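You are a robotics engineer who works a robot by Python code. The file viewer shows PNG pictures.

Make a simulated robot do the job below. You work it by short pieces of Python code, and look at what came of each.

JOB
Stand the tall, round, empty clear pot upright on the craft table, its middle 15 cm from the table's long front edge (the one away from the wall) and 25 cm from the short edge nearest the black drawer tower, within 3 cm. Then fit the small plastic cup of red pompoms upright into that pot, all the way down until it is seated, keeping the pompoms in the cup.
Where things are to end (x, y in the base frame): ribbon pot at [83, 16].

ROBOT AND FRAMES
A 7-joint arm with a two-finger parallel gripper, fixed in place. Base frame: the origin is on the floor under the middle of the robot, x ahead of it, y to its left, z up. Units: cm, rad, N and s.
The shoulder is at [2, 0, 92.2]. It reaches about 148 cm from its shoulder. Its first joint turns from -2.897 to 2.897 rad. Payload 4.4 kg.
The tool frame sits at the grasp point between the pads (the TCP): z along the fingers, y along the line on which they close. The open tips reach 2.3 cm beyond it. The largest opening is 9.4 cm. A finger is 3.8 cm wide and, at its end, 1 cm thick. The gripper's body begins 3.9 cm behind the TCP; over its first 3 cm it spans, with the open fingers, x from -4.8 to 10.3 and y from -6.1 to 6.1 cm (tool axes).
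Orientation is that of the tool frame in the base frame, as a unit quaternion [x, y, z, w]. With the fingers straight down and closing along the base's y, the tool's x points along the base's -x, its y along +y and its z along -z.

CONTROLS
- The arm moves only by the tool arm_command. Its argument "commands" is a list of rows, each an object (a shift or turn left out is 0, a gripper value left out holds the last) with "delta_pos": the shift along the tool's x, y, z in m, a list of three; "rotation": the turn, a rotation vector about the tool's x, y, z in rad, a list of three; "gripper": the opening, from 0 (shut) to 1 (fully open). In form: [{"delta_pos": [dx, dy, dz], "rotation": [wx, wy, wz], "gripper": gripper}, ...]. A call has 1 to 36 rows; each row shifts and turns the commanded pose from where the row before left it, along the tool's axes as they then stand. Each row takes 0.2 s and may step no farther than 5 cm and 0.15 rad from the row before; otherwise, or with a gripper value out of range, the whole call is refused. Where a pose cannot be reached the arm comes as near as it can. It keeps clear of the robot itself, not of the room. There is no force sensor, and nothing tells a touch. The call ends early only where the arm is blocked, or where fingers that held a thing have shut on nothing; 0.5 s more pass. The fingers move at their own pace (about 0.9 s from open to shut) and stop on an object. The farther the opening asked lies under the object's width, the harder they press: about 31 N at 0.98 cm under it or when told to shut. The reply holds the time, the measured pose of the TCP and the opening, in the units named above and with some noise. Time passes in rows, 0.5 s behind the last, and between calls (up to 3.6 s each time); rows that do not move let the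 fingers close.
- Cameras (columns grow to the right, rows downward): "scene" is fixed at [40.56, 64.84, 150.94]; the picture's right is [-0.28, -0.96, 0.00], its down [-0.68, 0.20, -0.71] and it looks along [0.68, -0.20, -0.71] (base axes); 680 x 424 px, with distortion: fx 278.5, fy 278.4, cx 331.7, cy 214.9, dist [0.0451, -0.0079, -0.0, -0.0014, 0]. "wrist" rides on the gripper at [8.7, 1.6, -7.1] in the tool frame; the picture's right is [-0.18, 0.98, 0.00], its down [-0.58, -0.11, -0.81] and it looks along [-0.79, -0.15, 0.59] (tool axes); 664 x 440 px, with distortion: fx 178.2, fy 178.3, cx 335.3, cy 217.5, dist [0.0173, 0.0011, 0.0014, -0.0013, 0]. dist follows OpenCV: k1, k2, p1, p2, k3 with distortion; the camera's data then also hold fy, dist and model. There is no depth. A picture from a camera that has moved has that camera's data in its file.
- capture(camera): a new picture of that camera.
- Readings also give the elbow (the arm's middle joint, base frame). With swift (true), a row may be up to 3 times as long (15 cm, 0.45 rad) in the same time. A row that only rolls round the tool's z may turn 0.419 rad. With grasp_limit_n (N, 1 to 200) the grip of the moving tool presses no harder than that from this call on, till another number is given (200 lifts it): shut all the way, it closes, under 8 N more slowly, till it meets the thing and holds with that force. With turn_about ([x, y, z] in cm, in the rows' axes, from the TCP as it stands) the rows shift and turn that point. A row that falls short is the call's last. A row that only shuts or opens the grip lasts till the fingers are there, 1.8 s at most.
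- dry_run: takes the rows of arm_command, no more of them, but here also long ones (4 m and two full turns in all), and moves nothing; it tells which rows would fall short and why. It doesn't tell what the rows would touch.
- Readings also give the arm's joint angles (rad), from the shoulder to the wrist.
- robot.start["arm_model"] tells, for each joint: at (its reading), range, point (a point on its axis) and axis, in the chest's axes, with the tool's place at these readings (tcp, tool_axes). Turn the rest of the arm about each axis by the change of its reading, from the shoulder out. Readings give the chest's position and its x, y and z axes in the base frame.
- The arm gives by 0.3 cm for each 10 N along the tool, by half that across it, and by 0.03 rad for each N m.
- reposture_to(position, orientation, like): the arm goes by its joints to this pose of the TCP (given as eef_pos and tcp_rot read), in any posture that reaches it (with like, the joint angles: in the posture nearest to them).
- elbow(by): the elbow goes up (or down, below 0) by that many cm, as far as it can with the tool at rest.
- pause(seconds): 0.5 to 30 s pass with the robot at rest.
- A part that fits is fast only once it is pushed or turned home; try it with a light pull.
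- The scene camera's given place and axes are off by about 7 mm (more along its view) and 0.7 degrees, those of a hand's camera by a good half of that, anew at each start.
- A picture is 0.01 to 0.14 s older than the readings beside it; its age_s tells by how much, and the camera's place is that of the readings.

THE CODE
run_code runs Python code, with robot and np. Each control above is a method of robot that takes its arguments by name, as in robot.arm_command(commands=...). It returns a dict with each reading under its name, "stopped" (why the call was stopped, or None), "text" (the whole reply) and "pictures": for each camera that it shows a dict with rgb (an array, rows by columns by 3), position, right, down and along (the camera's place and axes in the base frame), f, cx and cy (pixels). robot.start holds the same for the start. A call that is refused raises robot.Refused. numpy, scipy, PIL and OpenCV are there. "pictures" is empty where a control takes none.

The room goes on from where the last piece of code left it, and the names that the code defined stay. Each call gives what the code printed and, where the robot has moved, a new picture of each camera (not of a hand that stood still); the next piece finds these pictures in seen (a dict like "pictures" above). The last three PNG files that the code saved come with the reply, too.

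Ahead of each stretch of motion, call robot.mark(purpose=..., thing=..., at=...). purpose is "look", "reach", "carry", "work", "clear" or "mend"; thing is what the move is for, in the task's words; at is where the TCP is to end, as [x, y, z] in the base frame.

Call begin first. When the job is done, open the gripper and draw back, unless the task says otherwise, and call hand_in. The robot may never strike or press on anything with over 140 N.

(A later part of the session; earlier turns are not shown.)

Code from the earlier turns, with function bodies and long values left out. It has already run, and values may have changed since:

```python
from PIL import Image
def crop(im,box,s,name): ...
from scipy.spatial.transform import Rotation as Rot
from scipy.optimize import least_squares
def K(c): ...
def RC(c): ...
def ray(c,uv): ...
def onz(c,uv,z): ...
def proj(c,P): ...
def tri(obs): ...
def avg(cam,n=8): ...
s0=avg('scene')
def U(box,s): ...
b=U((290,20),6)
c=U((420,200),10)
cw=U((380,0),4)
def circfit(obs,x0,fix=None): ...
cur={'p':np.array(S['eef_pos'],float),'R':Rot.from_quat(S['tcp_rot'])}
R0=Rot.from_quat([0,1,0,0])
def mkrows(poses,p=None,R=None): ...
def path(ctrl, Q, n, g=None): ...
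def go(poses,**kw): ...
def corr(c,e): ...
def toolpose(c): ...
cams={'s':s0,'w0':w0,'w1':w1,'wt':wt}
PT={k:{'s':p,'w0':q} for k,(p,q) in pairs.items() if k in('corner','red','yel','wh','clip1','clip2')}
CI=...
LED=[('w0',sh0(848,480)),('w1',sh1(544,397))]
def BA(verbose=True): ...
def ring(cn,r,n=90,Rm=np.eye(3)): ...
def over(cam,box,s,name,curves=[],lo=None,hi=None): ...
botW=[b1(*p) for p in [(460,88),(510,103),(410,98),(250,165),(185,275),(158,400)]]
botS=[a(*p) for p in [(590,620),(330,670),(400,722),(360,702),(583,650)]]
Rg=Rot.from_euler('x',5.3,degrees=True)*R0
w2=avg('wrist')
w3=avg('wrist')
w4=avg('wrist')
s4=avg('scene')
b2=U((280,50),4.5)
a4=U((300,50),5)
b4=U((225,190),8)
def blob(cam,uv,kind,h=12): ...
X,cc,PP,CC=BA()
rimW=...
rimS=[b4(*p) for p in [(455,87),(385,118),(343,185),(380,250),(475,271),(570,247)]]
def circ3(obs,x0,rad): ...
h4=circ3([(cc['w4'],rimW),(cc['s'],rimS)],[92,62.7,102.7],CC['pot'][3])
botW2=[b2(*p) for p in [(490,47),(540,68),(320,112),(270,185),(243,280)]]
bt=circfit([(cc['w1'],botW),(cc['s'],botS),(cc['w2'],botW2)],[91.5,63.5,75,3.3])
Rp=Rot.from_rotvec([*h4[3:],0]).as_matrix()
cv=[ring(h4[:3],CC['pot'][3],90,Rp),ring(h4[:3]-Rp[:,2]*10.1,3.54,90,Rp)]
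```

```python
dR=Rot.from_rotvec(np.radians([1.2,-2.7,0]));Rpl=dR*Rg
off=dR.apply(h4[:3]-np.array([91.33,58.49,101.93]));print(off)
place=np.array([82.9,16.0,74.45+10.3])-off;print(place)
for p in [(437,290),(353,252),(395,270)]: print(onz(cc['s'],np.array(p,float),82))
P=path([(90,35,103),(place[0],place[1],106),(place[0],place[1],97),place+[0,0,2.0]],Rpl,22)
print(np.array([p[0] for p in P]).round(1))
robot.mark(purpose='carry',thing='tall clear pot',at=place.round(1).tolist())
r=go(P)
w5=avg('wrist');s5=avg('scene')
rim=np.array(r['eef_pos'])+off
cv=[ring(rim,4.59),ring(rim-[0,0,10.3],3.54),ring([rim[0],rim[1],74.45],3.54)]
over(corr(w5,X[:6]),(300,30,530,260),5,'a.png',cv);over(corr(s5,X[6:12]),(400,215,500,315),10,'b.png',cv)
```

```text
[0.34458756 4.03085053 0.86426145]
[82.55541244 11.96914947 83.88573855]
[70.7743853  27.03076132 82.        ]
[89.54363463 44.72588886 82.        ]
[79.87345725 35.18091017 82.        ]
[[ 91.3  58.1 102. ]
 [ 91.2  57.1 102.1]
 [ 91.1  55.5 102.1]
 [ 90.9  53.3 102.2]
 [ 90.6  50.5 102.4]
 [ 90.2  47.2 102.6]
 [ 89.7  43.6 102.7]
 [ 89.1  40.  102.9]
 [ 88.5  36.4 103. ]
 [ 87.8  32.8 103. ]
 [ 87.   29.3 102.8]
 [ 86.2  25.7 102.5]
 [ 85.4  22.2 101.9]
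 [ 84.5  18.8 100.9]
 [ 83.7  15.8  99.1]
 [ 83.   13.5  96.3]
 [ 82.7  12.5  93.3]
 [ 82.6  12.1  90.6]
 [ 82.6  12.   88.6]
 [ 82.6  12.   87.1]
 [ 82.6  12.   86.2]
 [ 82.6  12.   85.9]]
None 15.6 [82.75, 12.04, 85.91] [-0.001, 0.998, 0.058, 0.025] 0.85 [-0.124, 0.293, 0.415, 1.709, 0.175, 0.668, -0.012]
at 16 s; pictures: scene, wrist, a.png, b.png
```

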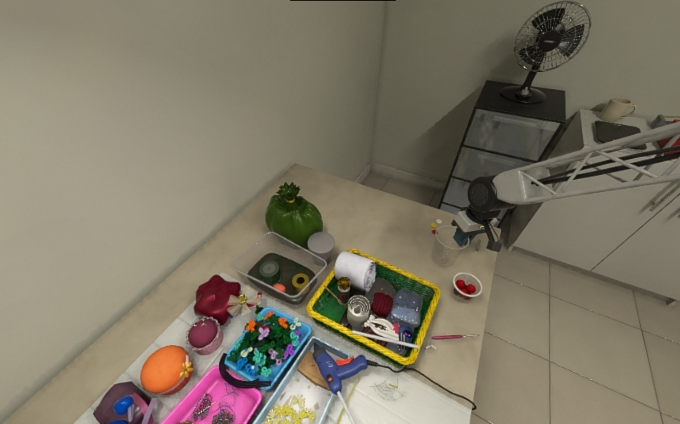

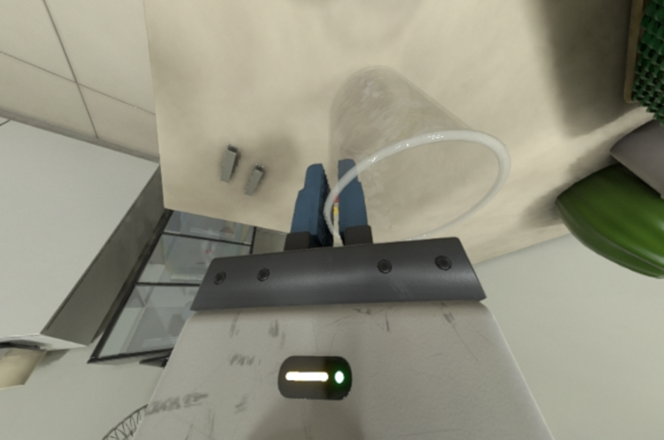

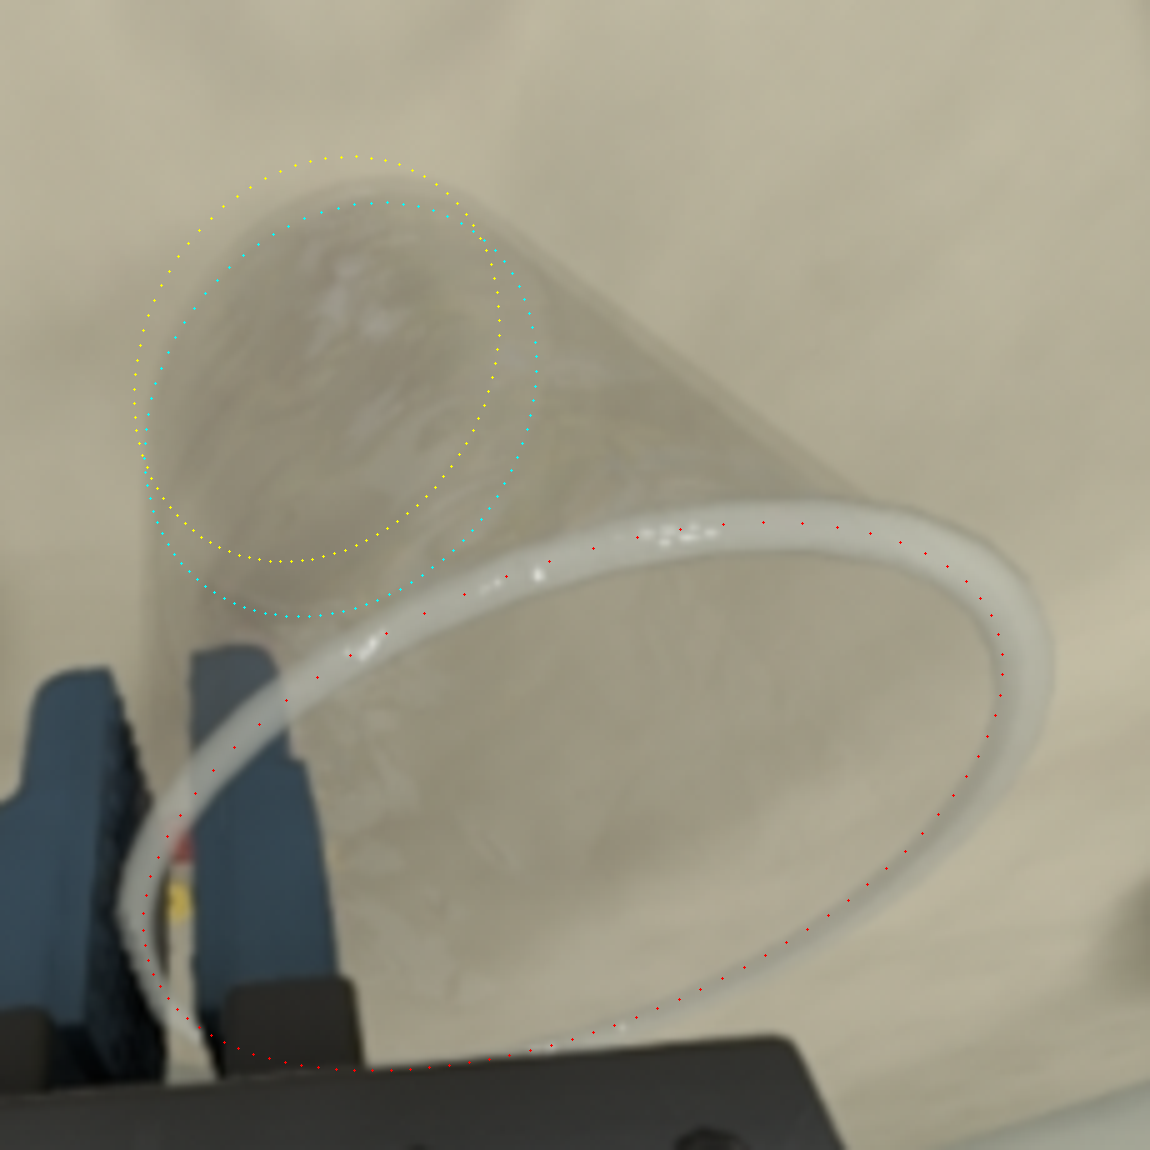

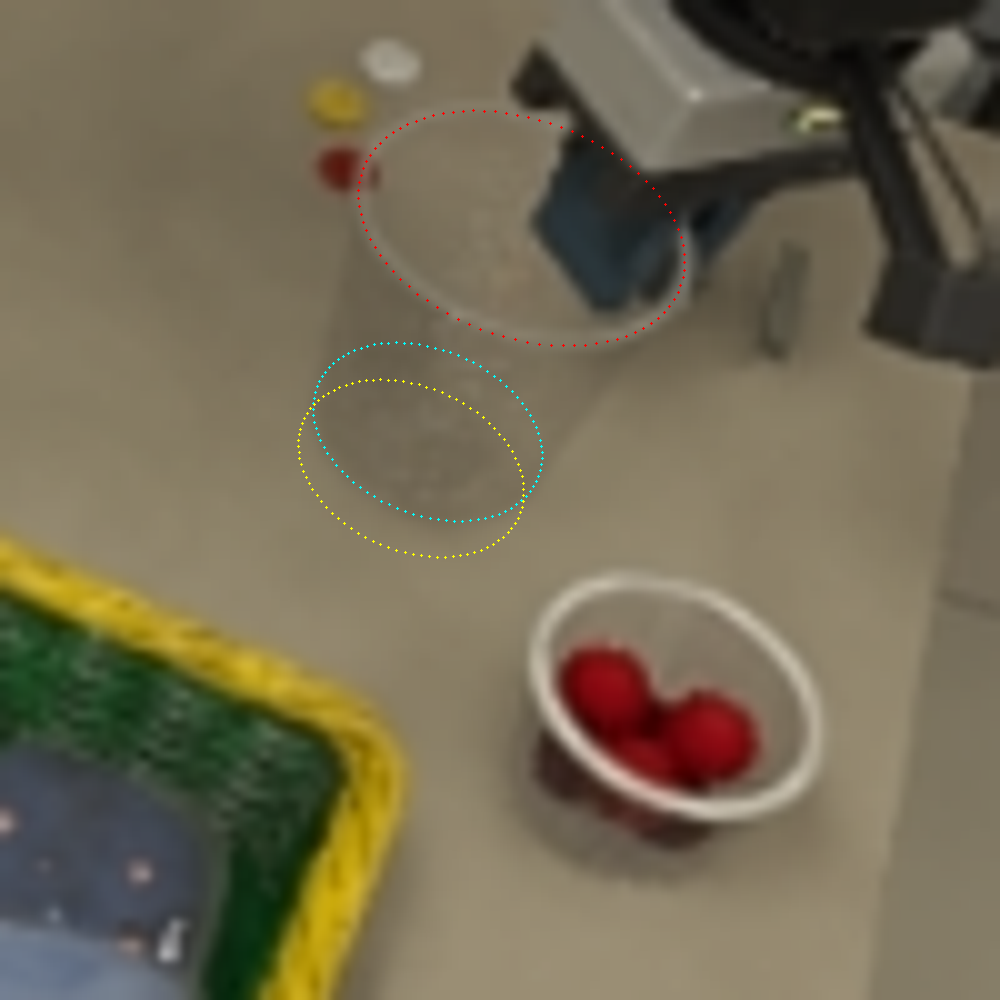

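```python
over(corr(w5,X[:6]),(140,130,280,230),8,'a.png',[np.array([PP[k] for k in('corner','clip1','clip2')])])
over(w5,(310,50,490,190),6,'b.png',[],120,190)
d=dict(s5);d['rgb']=np.clip(128+6*(s5['rgb'].astype(float)-s0['rgb']*np.median(s5['rgb'][200:230,340:380]/s0['rgb'][200:230,340:380])),0,255)
over(corr(d,X[6:12]),(420,215,480,280),15,'c.png',cv[1:2])
```

```text
at 16 s; pictures: a.png, b.png, c.png
```

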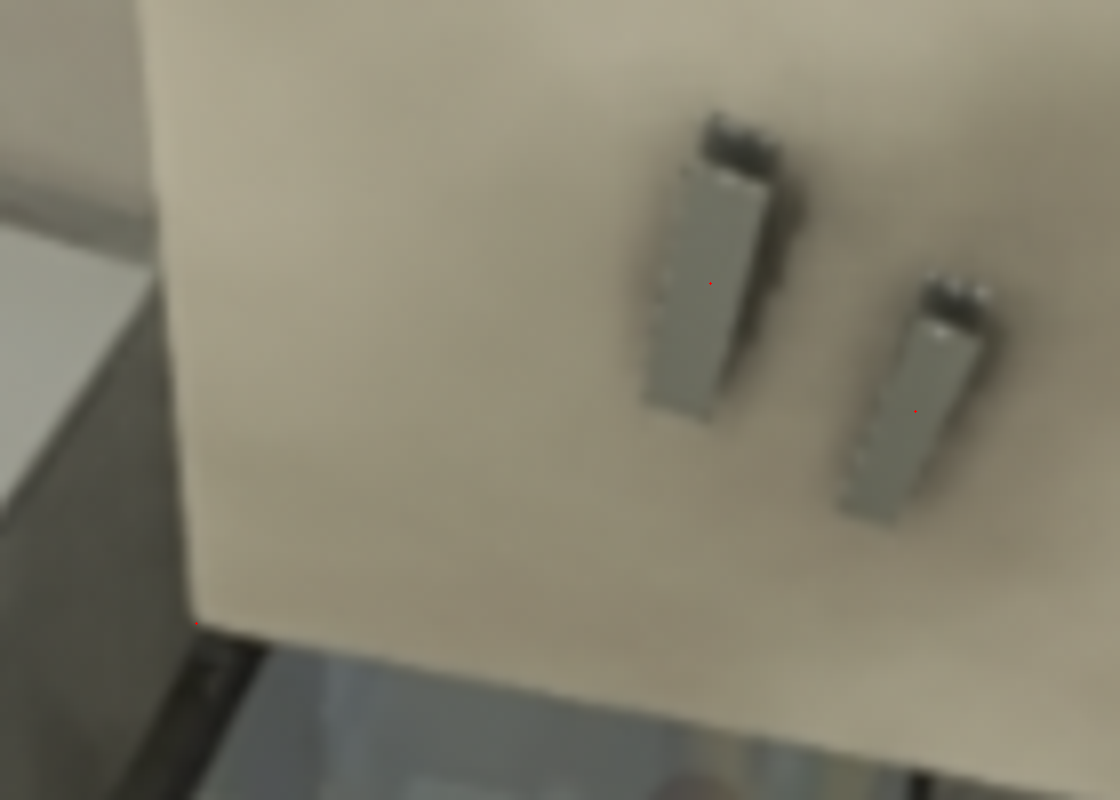

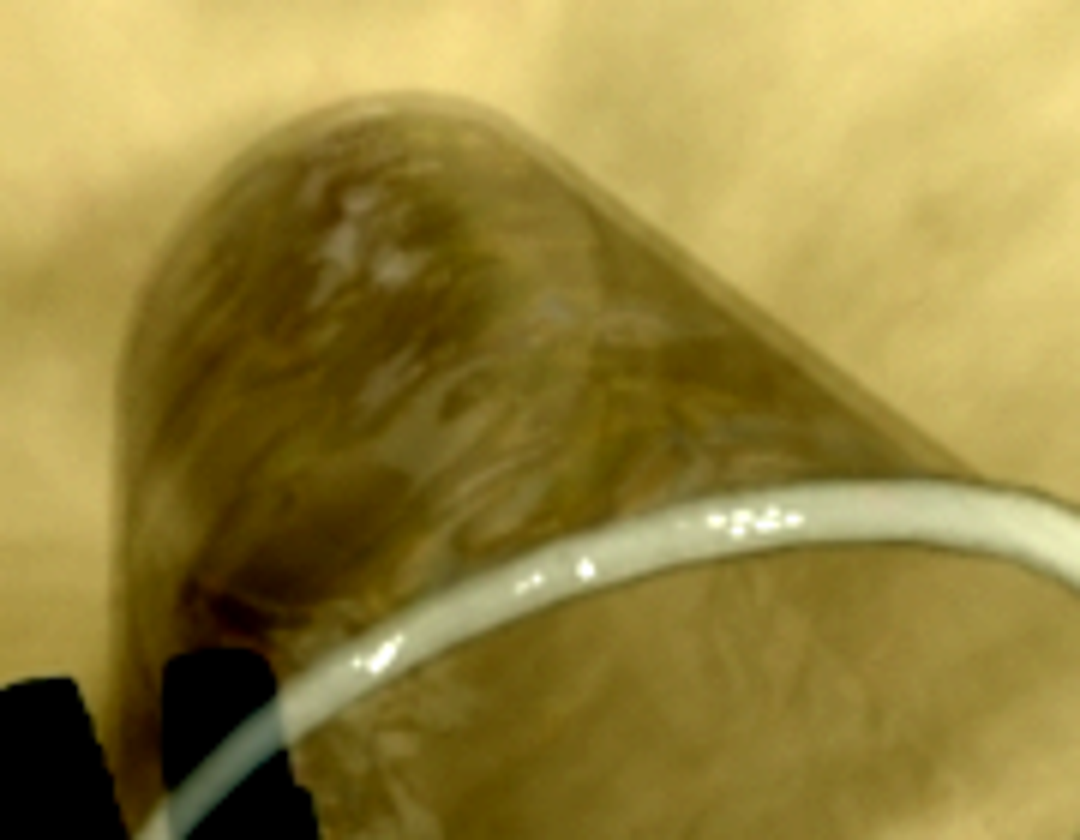

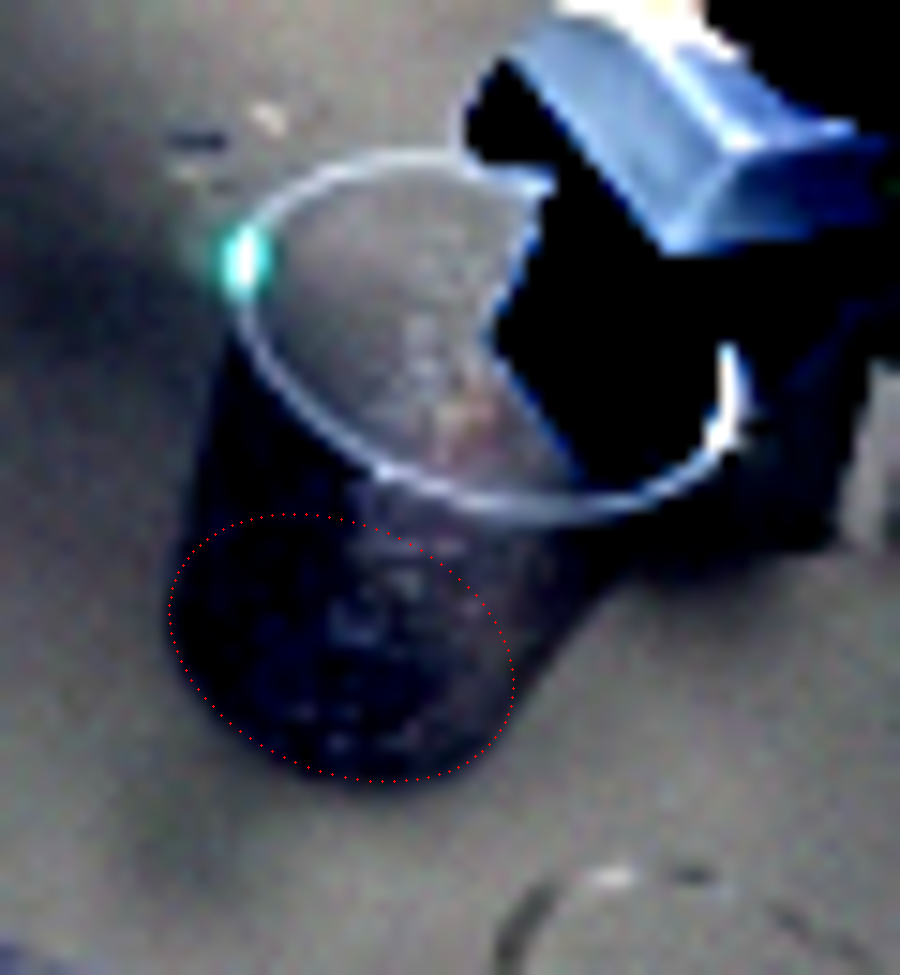

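```python
b5_=U((310,50),6);c5=U((420,215),15)
cams['w5']=w5;PT['corner']['w5']=U((140,130),8)(193,626);LED.append(('w5',U((400,215),10)(817,120)))
X,cc,PP,CC=BA()
h5=circ3([(cc['w5'],rimW),(cc['s'],[c5(*p) for p in [(420,157),(300,187),(243,265),(275,375),(385,472),(550,512),(670,487),(733,410)]])],rim,CC['pot'][3])
bb=circfit([(cc['w5'],[b5_(*p) for p in [(410,90),(480,104),(330,105),(240,160),(170,240),(125,345)]]),(cc['s'],[c5(*p) for p in [(172,620),(215,715),(300,772),(385,790),(460,770),(505,725)]])],[83,16,76.4,3.54]);print(bb,toolpose(w5)[0])
for p,q in [((405,838),(816,325)),((511,885),(770,255)),((440,922),(868,198))]: print(tri([(cc['s'],c(*p)),(cc['w0'],b(*q))]))
gap=bb[0][2]-PP['corner'][2];print('gap',gap)
gap=float(np.clip(gap,1.6,2.0))
r=go(path([cur['p']-[0,0,gap+.08]],Rpl,5))
w6=avg('wrist');s6=avg('scene')
Image.fromarray(np.hstack([w5['rgb'][40:260,300:530],w6['rgb'][40:260,300:530]])).resize((1380,660),Image.BICUBIC).save('a.png')
```

```text
rms 1.02 [ 0.09  -0.09   0.373 -0.008 -0.005  0.003 -0.309 -0.117 -0.26  -0.003 -0.006  0.009  1.811  2.208  2.492 -0.039 -7.429]
corner [ 89.62 -12.32  74.48] [0.13 0.13 0.16]
red [95.06 11.28 74.71] [0.12 0.1  0.14]
yel [98.02 10.01 74.71] [0.12 0.1  0.15]
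wh [99.34  6.89 74.73] [0.13 0.11 0.15]
clip1 [88.28  1.73 74.87] [0.19 0.12 0.26]
clip2 [85.36  0.38 74.81] [0.18 0.12 0.26]
spool [90.36 70.69 82.79] [0.1  0.1  0.16]
cup [70.95 16.96 80.3   3.66] [0.1  0.07 0.16 0.03]
pot [91.42 63.61 88.21  4.59] [0.08 0.05 0.12 0.02]
lid [95.69 53.4  82.97  4.35] [0.11 0.07 0.15 0.04]
[82.98 16.02 86.97] [ 0.5 -0.1] 0.45
(array([82.81, 16.22, 76.6 ,  3.53]), np.float64(0.057)) [82.65836035 11.97948248 86.06882043]
(array([72.55, 17.25, 78.04]), [array([0.1, 0.1]), array([-0. ,  0.2])])
(array([70.35, 15.43, 78.3 ]), [array([-0.1, -0.1]), array([-0. , -0.3])])
(array([69.77, 18.03, 78.2 ]), [array([0.2, 0.4]), array([-0. ,  0.8])])
gap 2.1154816542765786
None 16.9 [82.54, 12.03, 84.13] [-0.002, 0.998, 0.058, 0.025] 0.86 [-0.124, 0.307, 0.428, 1.709, 0.183, 0.644, -0.023]
at 17 s; pictures: scene, wrist, a.png
```

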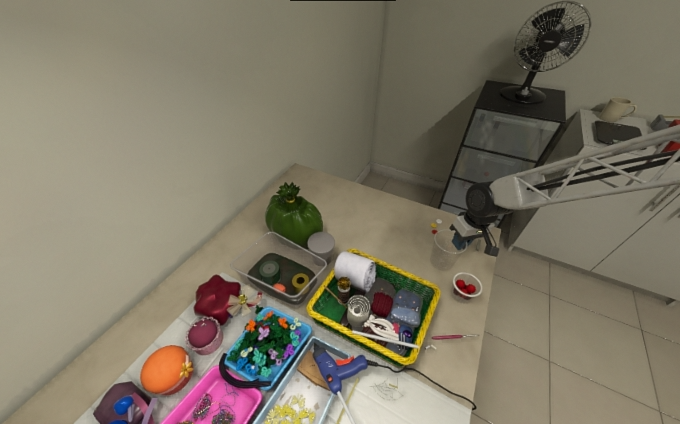

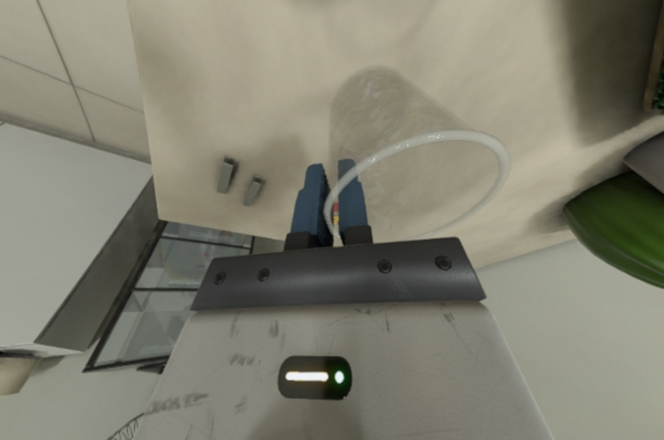

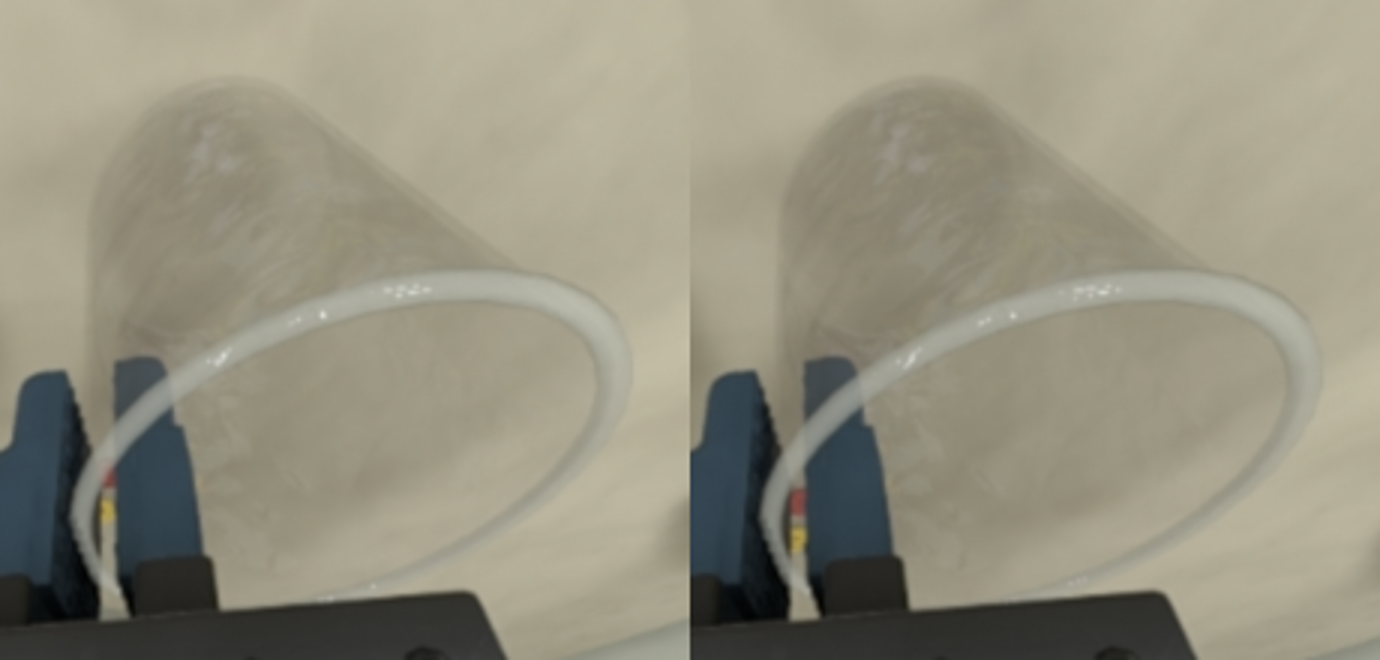

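```python
robot.mark(purpose='clear',thing='tall clear pot',at=[82,11.9,88.5])
P=path([(82.5,11.4,89),(82.5,11.4,93),(73,16,93),(70.95,16.96,91),(70.95,16.96,87)],R0,13)
print(np.array([p[0] for p in P]).round(1))
r=go([(cur['p'],cur['R'],0.27)])
robot.mark(purpose='reach',thing='small plastic cup of red pompoms',at=[70.95,16.96,81.9])
r=go(P)
w7=avg('wrist');s7=avg('scene')
cv=[ring(CC['cup'][:3],CC['cup'][3]),ring([82.9,16.1,84.9],4.59)]
over(corr(w7,X[:6]),(260,40,430,260),5.5,'a.png',cv);over(corr(s7,X[6:12]),(420,215,520,315),10,'b.png',cv)
```

```text
[[82.6 11.9 84.2]
 [82.5 11.8 85.2]
 [82.4 11.8 86.8]
 [81.7 11.9 88.8]
 [80.4 12.5 90.4]
 [78.6 13.3 91.3]
 [76.7 14.2 91.7]
 [74.8 15.1 91.5]
 [72.9 16.  90.9]
 [71.5 16.7 89.5]
 [71.  16.9 88.2]
 [71.  17.  87.3]
 [71.  17.  87. ]]
None 17.9 [82.65, 11.97, 83.87] [-0.002, 0.998, 0.058, 0.025] 2.57 [-0.124, 0.309, 0.429, 1.707, 0.183, 0.642, -0.024]
None 20.9 [71.16, 16.97, 86.99] [-0.002, 1.0, 0.0, 0.005] 2.57 [-0.241, 0.157, 0.449, 1.868, -0.003, 0.66, 0.239]
at 21 s; pictures: scene, wrist, a.png, b.png
```

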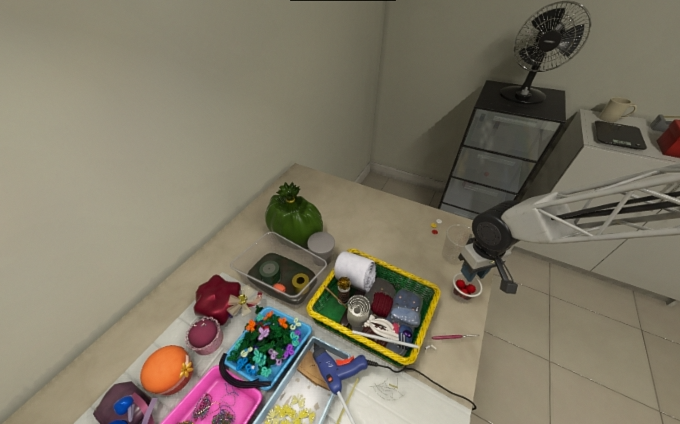

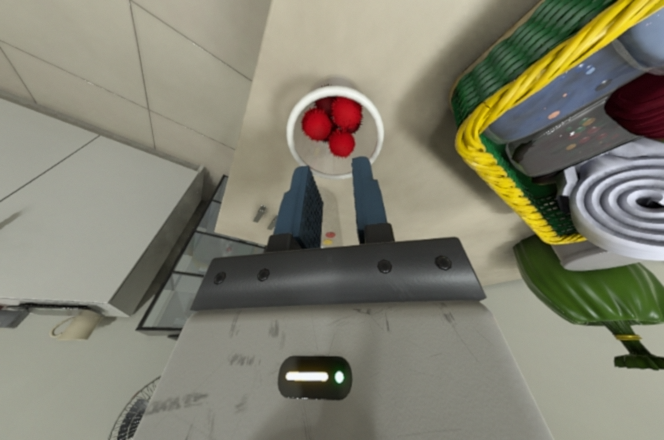

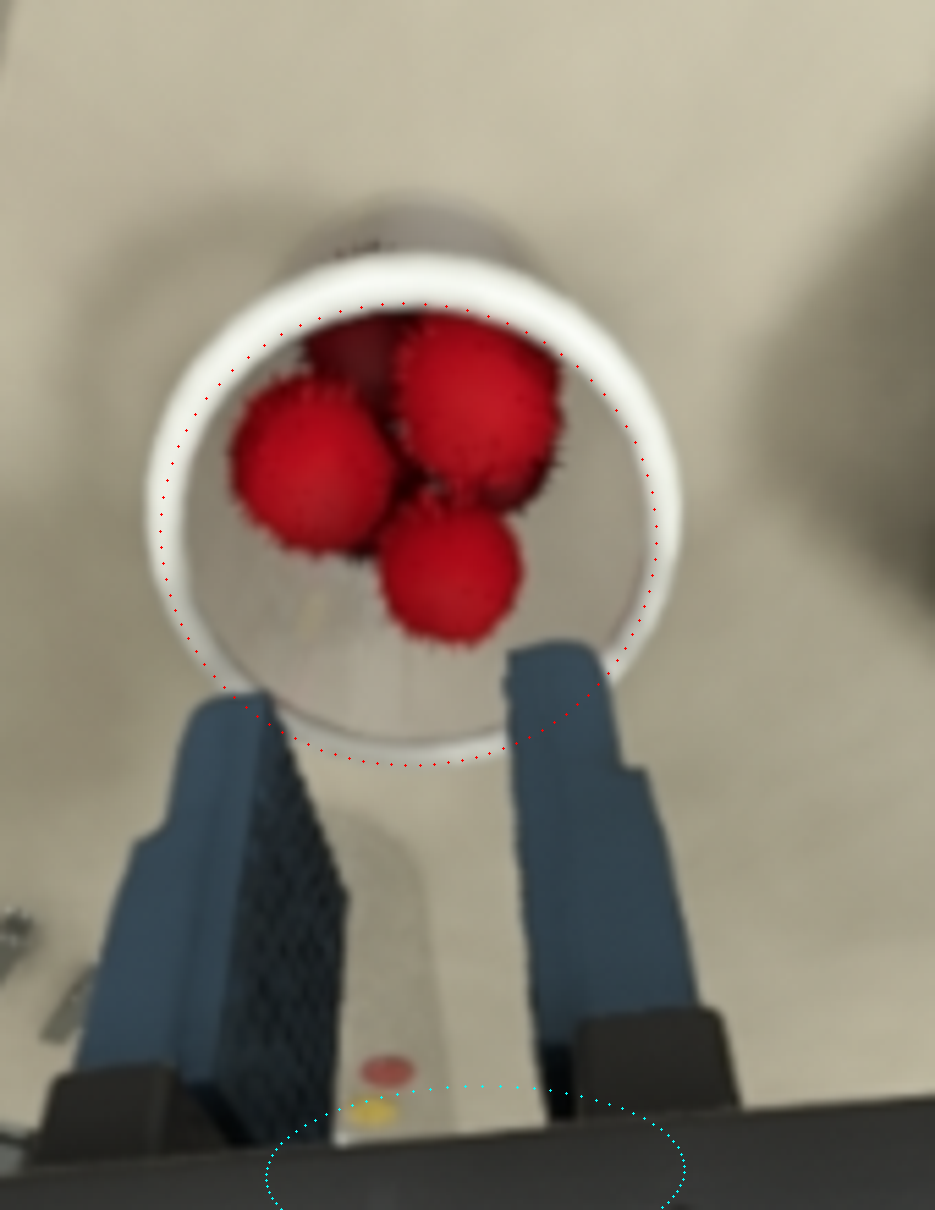

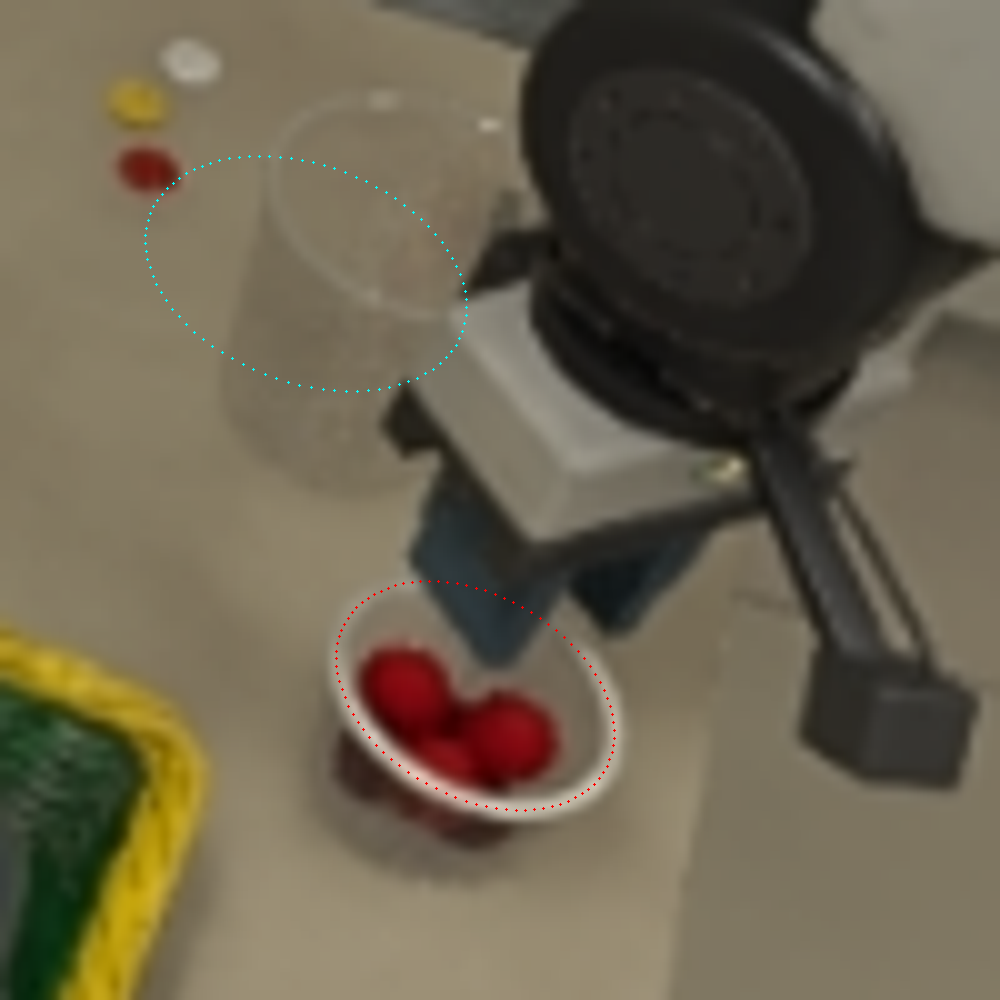

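```python
s8=avg('scene',16);w8=avg('wrist')
d=dict(s8);d['rgb']=np.clip(128+5*(s8['rgb'].astype(float)-s0['rgb']*np.median(s8['rgb'][225:250,400:425]/s0['rgb'][225:250,400:425])),0,255)
b7=U((420,215),10)
pr=[b7(*p) for p in [(383,99),(488,124),(310,118),(272,180),(300,243),(373,294),(440,315)]]
print(circfit([(cc['s'],pr)],[83,12,85,4.59],84.9))
h8=circ3([(cc['s'],pr)],[83,12,84.9],4.59)
f=circfit([(cc['s'],pr)],[83,12,85,4.59],84.9)[0]
cv=[ring(f[:3],4.59),ring([f[0],f[1],74.5],3.53)]
over(corr(d,X[6:12]),(425,210,490,280),14,'a.png',cv)
over(corr(w8,X[:6]),(280,150,400,270),8,'b.png',cv,90,190)
```

```text
(array([84.09, 11.08, 84.9 ,  4.48]), np.float64(0.047))
[85.29  9.6  83.1 ] [-1.5  1.2] 0.06
at 21 s; pictures: a.png, b.png
```

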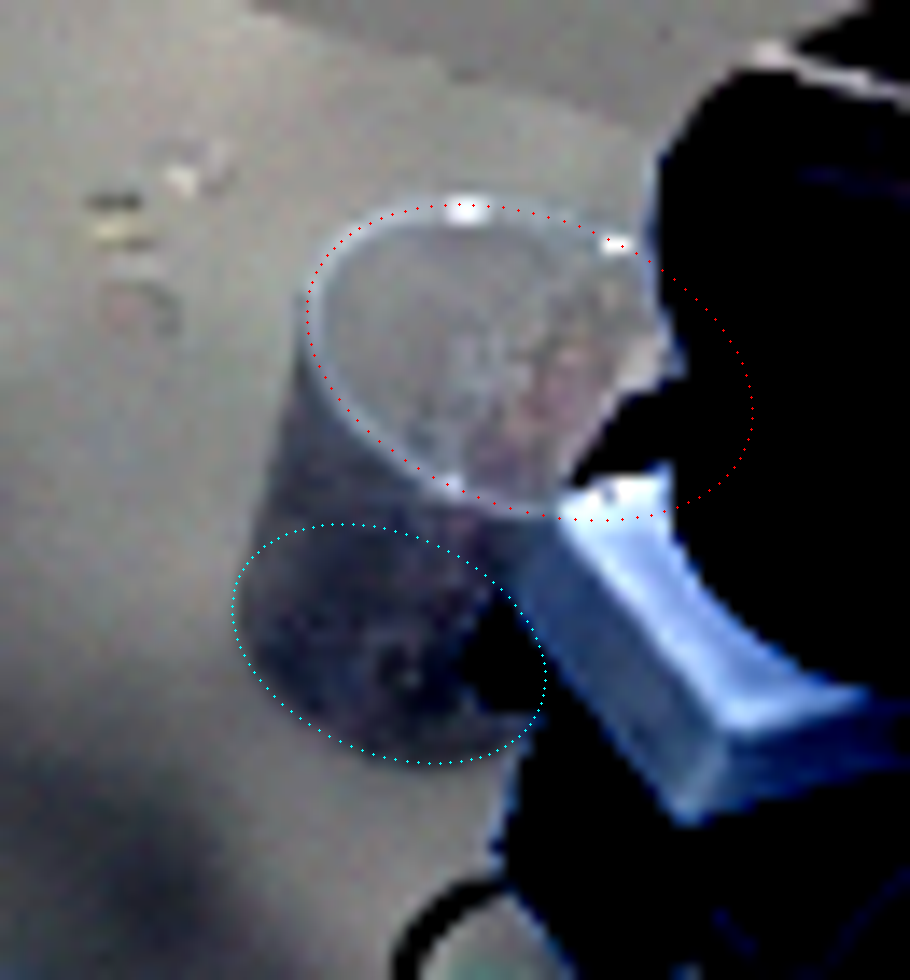

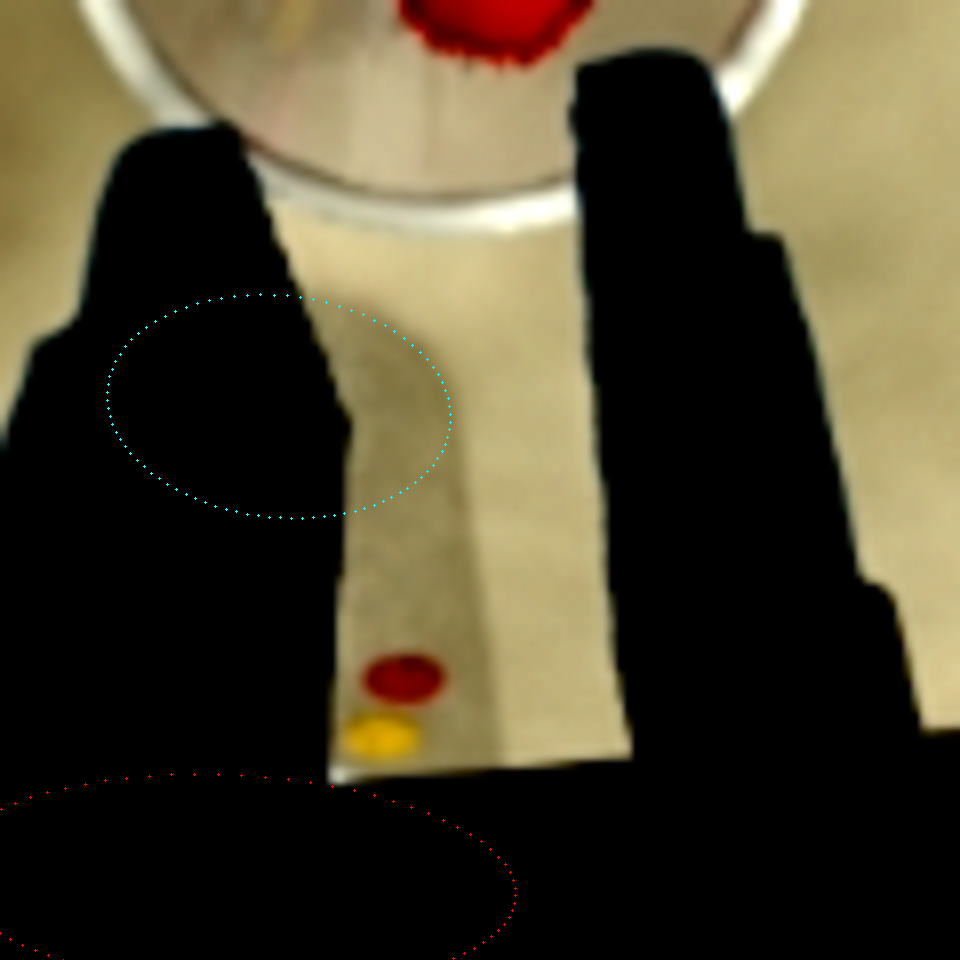

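```python
a7=U((260,40),5.5)
cams['w7']=w7
CI['cup'][0]['w7']=[a7(*p) for p in [(420,281),(320,298),(230,358),(177,440),(166,520),(180,605),(222,675),(300,728),(400,753),(490,741),(630,650),(663,560),(660,470),(610,370),(520,302)]]
for k,p,q,w in [('pA',(405,838),(816,325),(451,571)),('pB',(511,885),(770,255),(314,466)),('pC',(440,922),(868,198),(478,402))]: PT[k]={'s':c(*p),'w0':b(*q),'w7':a7(*w)}
LED.append(('w7',b7(722,468)))
PT['red']['w7']=U((280,150),8)(405,679)
X,cc,PP,CC=BA()
print(circfit([(cc['w7'],[a7(*p) for p in [(420,252),(146,510),(683,510),(405,767),(215,335),(625,350)]])],CC['cup'],CC['cup'][2]),circfit([(cc['w7'],[a7(*p) for p in [(420,310),(186,520),(646,520),(405,738),(250,376),(590,385)]])],CC['cup'],CC['cup'][2]))
robot.mark(purpose='mend',thing='tall clear pot',at=[84.05,6.85,84.1])
P=path([(70.95,16.96,94),(80,10,96),(84.0,6.4,95),(84.0,6.5,89.3)],Rg,12,0.45)
print(np.array([p[0] for p in P]).round(1))
r=go(P)
w9=avg('wrist');s9=avg('scene')
over(corr(w9,X[:6]),(280,40,510,240),5,'a.png',cv);over(corr(s9,X[6:12]),(420,200,520,300),10,'b.png',cv)
```

```text
rms 1.01 [ 0.093 -0.056  0.389 -0.004 -0.006  0.004 -0.306 -0.186 -0.315 -0.004 -0.006  0.011  1.806  2.215  2.563 -0.019 -7.415]
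corner [ 89.49 -12.26  74.4 ] [0.13 0.13 0.15]
red [94.92 11.33 74.61] [0.11 0.08 0.13]
yel [97.88 10.06 74.61] [0.12 0.1  0.14]
wh [99.19  6.95 74.62] [0.12 0.1  0.14]
clip1 [88.13  1.79 74.76] [0.18 0.12 0.26]
clip2 [85.21  0.45 74.7 ] [0.17 0.12 0.26]
spool [90.36 70.73 82.78] [0.1  0.1  0.16]
pA [72.43 17.36 77.94] [0.1  0.05 0.16]
pB [70.19 15.52 78.06] [0.1  0.06 0.17]
pC [69.64 18.21 78.14] [0.09 0.05 0.17]
cup [70.82 17.04 80.26  3.67] [0.09 0.05 0.14 0.03]
pot [91.41 63.63 88.21  4.58] [0.08 0.05 0.12 0.02]
lid [95.63 53.43 82.96  4.34] [0.1  0.07 0.15 0.04]
(array([70.82, 17.03, 80.26,  3.94]), np.float64(0.014)) (array([70.78, 17.07, 80.26,  3.34]), np.float64(0.019))
[[71.  16.9 87.5]
 [71.2 16.8 88.8]
 [72.  16.1 90.6]
 [73.6 14.9 92.3]
 [75.5 13.4 93.4]
 [77.5 11.8 94.1]
 [79.5 10.2 94.3]
 [81.5  8.6 93.9]
 [83.2  7.2 92.6]
 [83.9  6.6 90.8]
 [84.   6.5 89.7]
 [84.   6.5 89.3]]
None 23.7 [84.25, 6.48, 89.35] [-0.002, 0.999, 0.047, 0.002] 4.27 [-0.059, 0.286, 0.398, 1.672, 0.131, 0.778, -0.038]
at 24 s; pictures: scene, wrist, a.png, b.png
```

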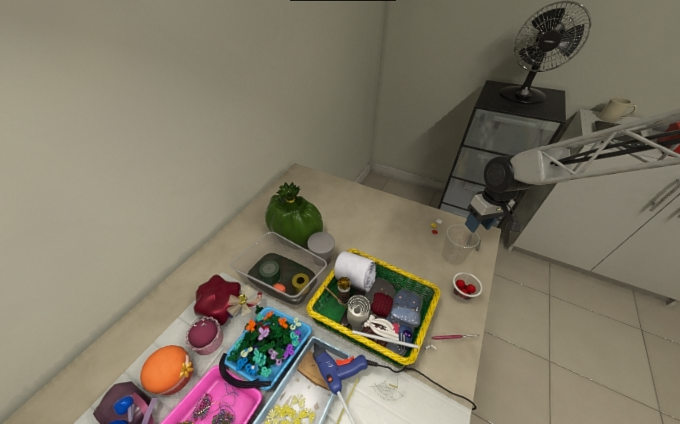

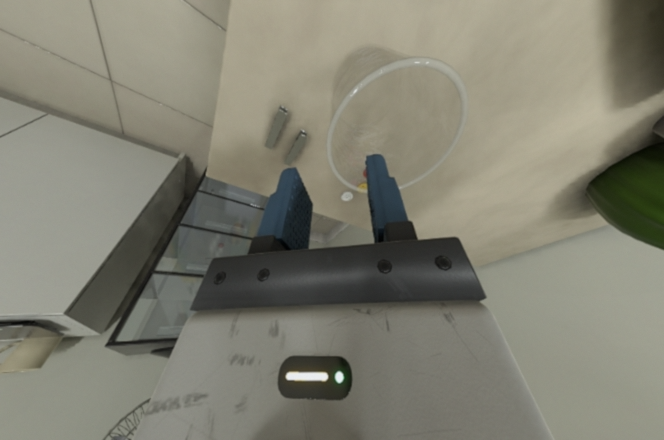

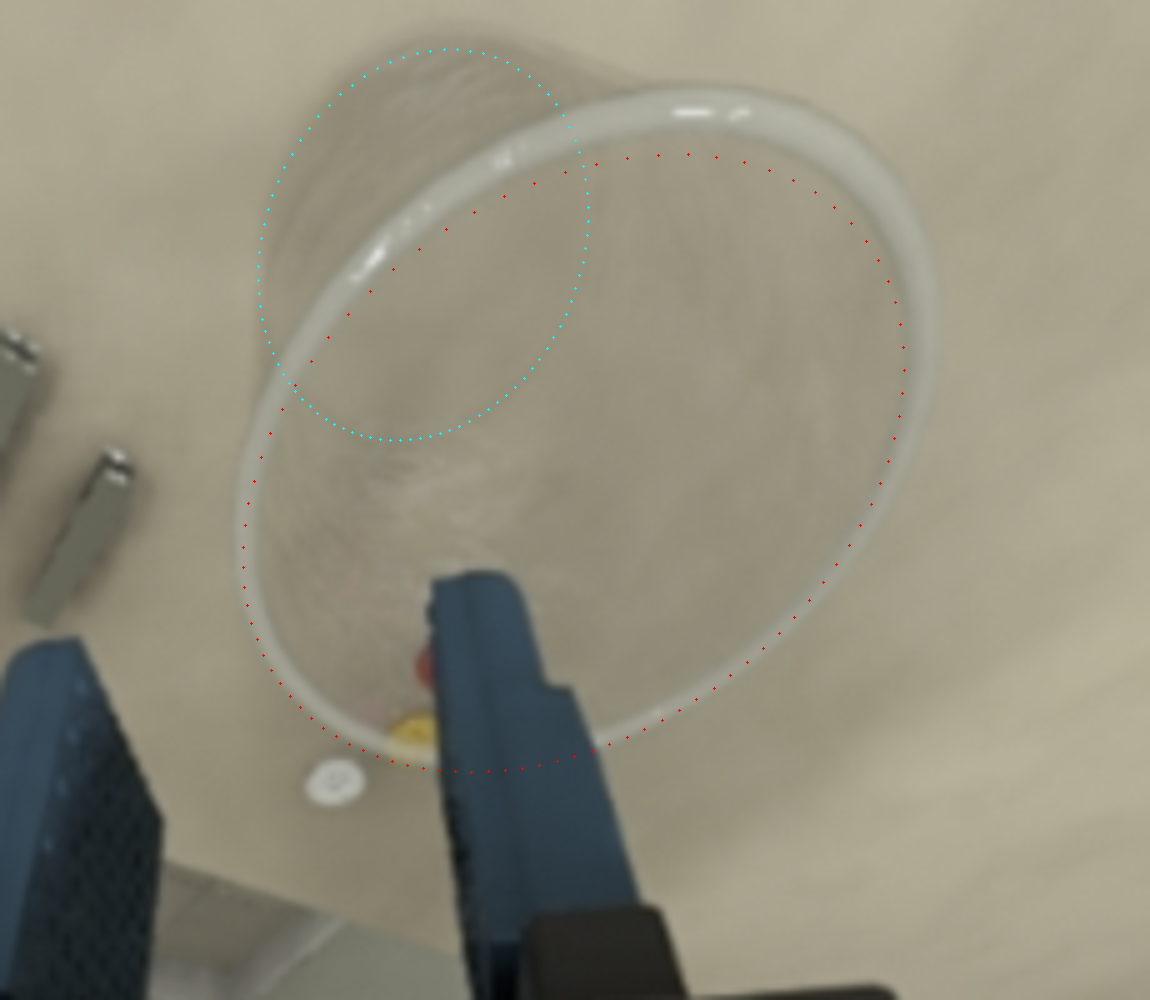

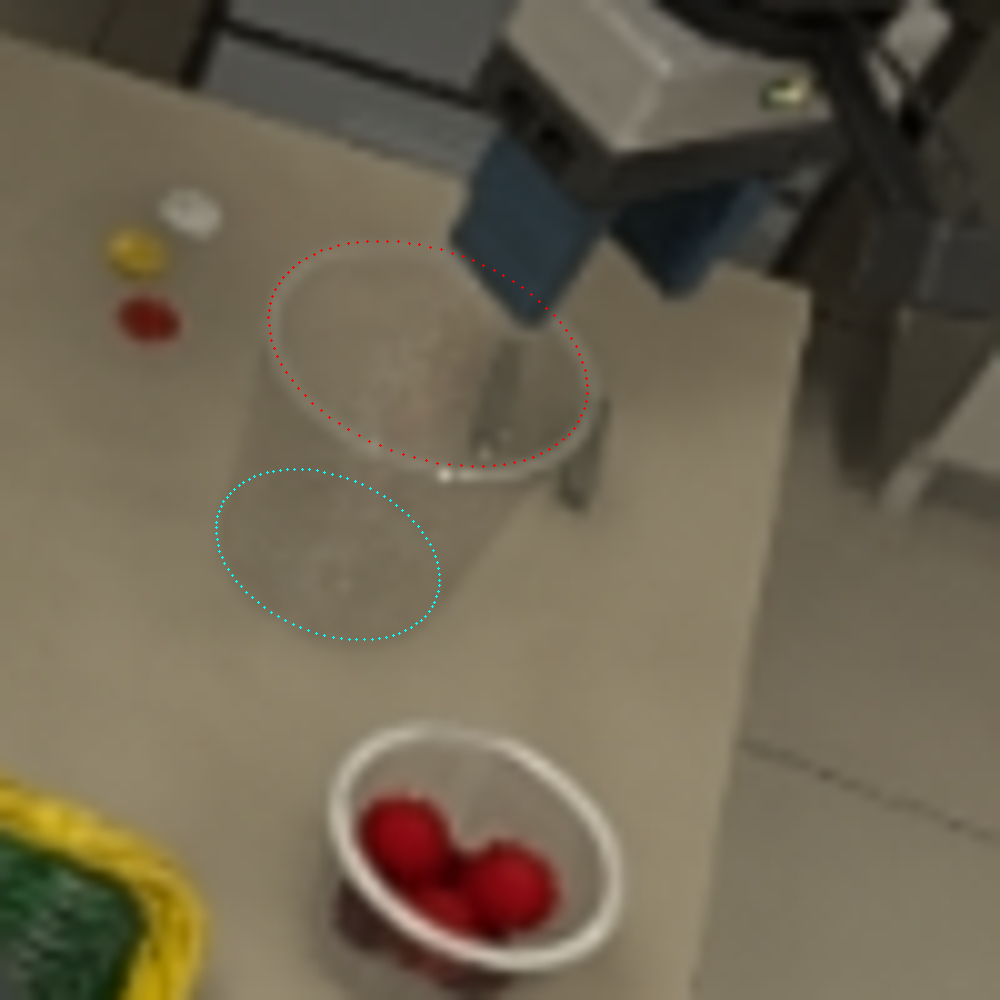

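```python
a9=U((280,40),5)
cams['w9']=w9;LED.append(('w9',c(785,94)));PT['wh']['w9']=a9(335,782)
CI['pot2']=({'w9':[a9(*p) for p in [(700,110),(600,121),(505,157),(375,257),(290,372),(250,480),(250,600),(300,700),(380,750),(660,712),(790,613),(880,490),(921,340),(890,210),(810,136)]],'s':pr[:2]+[c(*p) for p in [(445,474),(520,472),(595,410),(275,330),(350,432)]]},[83.8,11.1,84.9,4.58])
X,cc,PP,CC=BA()
print(toolpose(cc['w9'])[0],toolpose(w9)[0])
pc=CC['pot2']
tg=np.array([pc[0]-.12,pc[1]-4.12,pc[2]-.8]);print(tg)
r=go(path([tg],Rg,6)+[(tg,Rg,0.0)],grasp_limit_n=12)
w10=avg('wrist')
over(corr(w10,X[:6]),(300,50,550,260),4.5,'a.png',[ring(pc[:3],4.58),ring([pc[0],pc[1],74.45],3.53)])
```

```text
rms 0.98 [ 0.089 -0.051  0.389 -0.004 -0.006  0.005 -0.272 -0.288 -0.323 -0.005 -0.006  0.011  1.806  2.215  2.528 -0.032 -7.418]
corner [ 89.48 -12.24  74.39] [0.13 0.12 0.15]
red [94.9  11.35 74.6 ] [0.1  0.07 0.13]
yel [97.85 10.09 74.59] [0.11 0.09 0.13]
wh [99.13  7.02 74.61] [0.11 0.07 0.13]
clip1 [88.1   1.81 74.77] [0.18 0.12 0.25]
clip2 [85.18  0.47 74.71] [0.17 0.12 0.26]
spool [90.35 70.73 82.8 ] [0.09 0.1  0.16]
pA [72.41 17.38 77.97] [0.1  0.05 0.16]
pB [70.17 15.53 78.09] [0.09 0.05 0.17]
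pC [69.62 18.22 78.18] [0.09 0.05 0.17]
cup [70.81 17.05 80.29  3.67] [0.09 0.05 0.14 0.02]
pot [91.4  63.63 88.23  4.58] [0.08 0.05 0.11 0.02]
lid [95.62 53.44 82.97  4.34] [0.1  0.07 0.15 0.04]
pot2 [83.74 11.12 84.96  4.59] [0.1  0.05 0.14 0.04]
[84.42245061  6.47322798 89.16281118] [84.11273496  6.49537528 89.39978953]
[83.61564324  7.00222902 84.15505546]
None 27.4 [83.92, 6.98, 84.16] [-0.002, 0.999, 0.047, 0.002] 0.87 [-0.065, 0.321, 0.429, 1.674, 0.141, 0.71, -0.045]
at 27 s; pictures: scene, wrist, a.png
```

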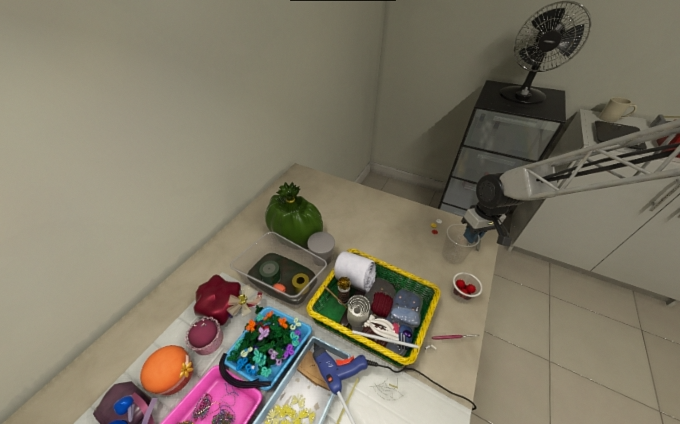

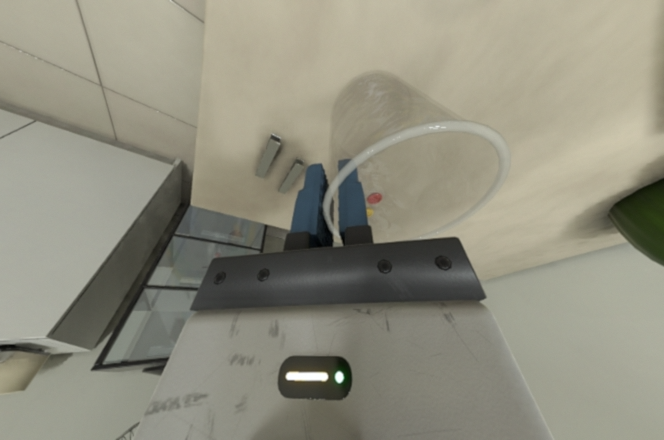

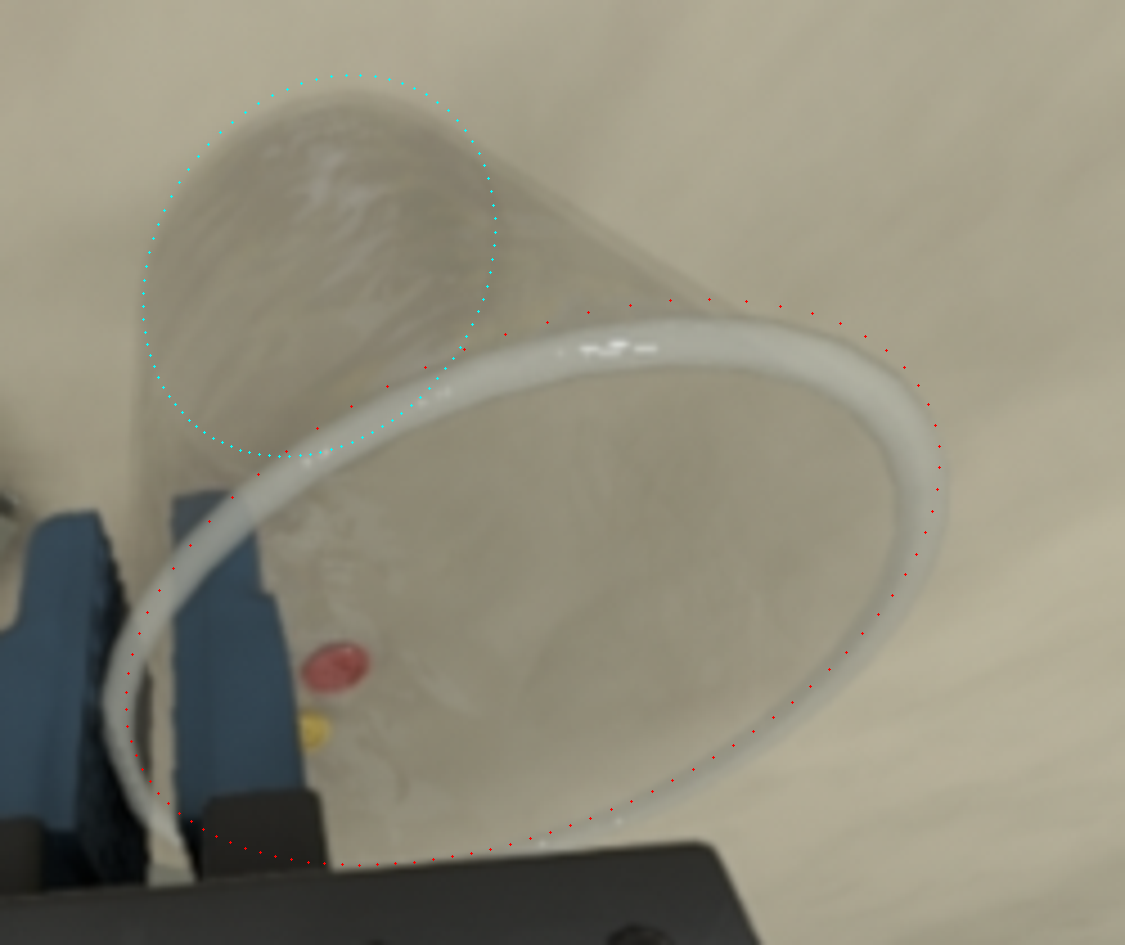

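```python
t2=tg+[-0.9,5.0,0.0]
robot.mark(purpose='mend',thing='tall clear pot',at=t2.round(1).tolist())
r=go(path([tg+[0,0,2.4],t2+[0,0,2.4],t2],Rg,9)+[(t2,Rg,None),(t2,Rg,0.5)])
w11=avg('wrist');s11=avg('scene')
cv=[ring([83,16,84.96],4.58),ring([83,16,74.45],3.53)]
over(corr(w11,X[:6]),(260,50,550,260),4,'a.png',cv);over(corr(s11,X[6:12]),(410,200,510,300),10,'b.png',cv)
```

```text
None 30.3 [82.87, 12.05, 84.14] [-0.002, 0.999, 0.047, 0.002] 4.67 [-0.129, 0.312, 0.435, 1.681, 0.141, 0.702, 0.017]
at 30 s; pictures: scene, wrist, a.png, b.png
```

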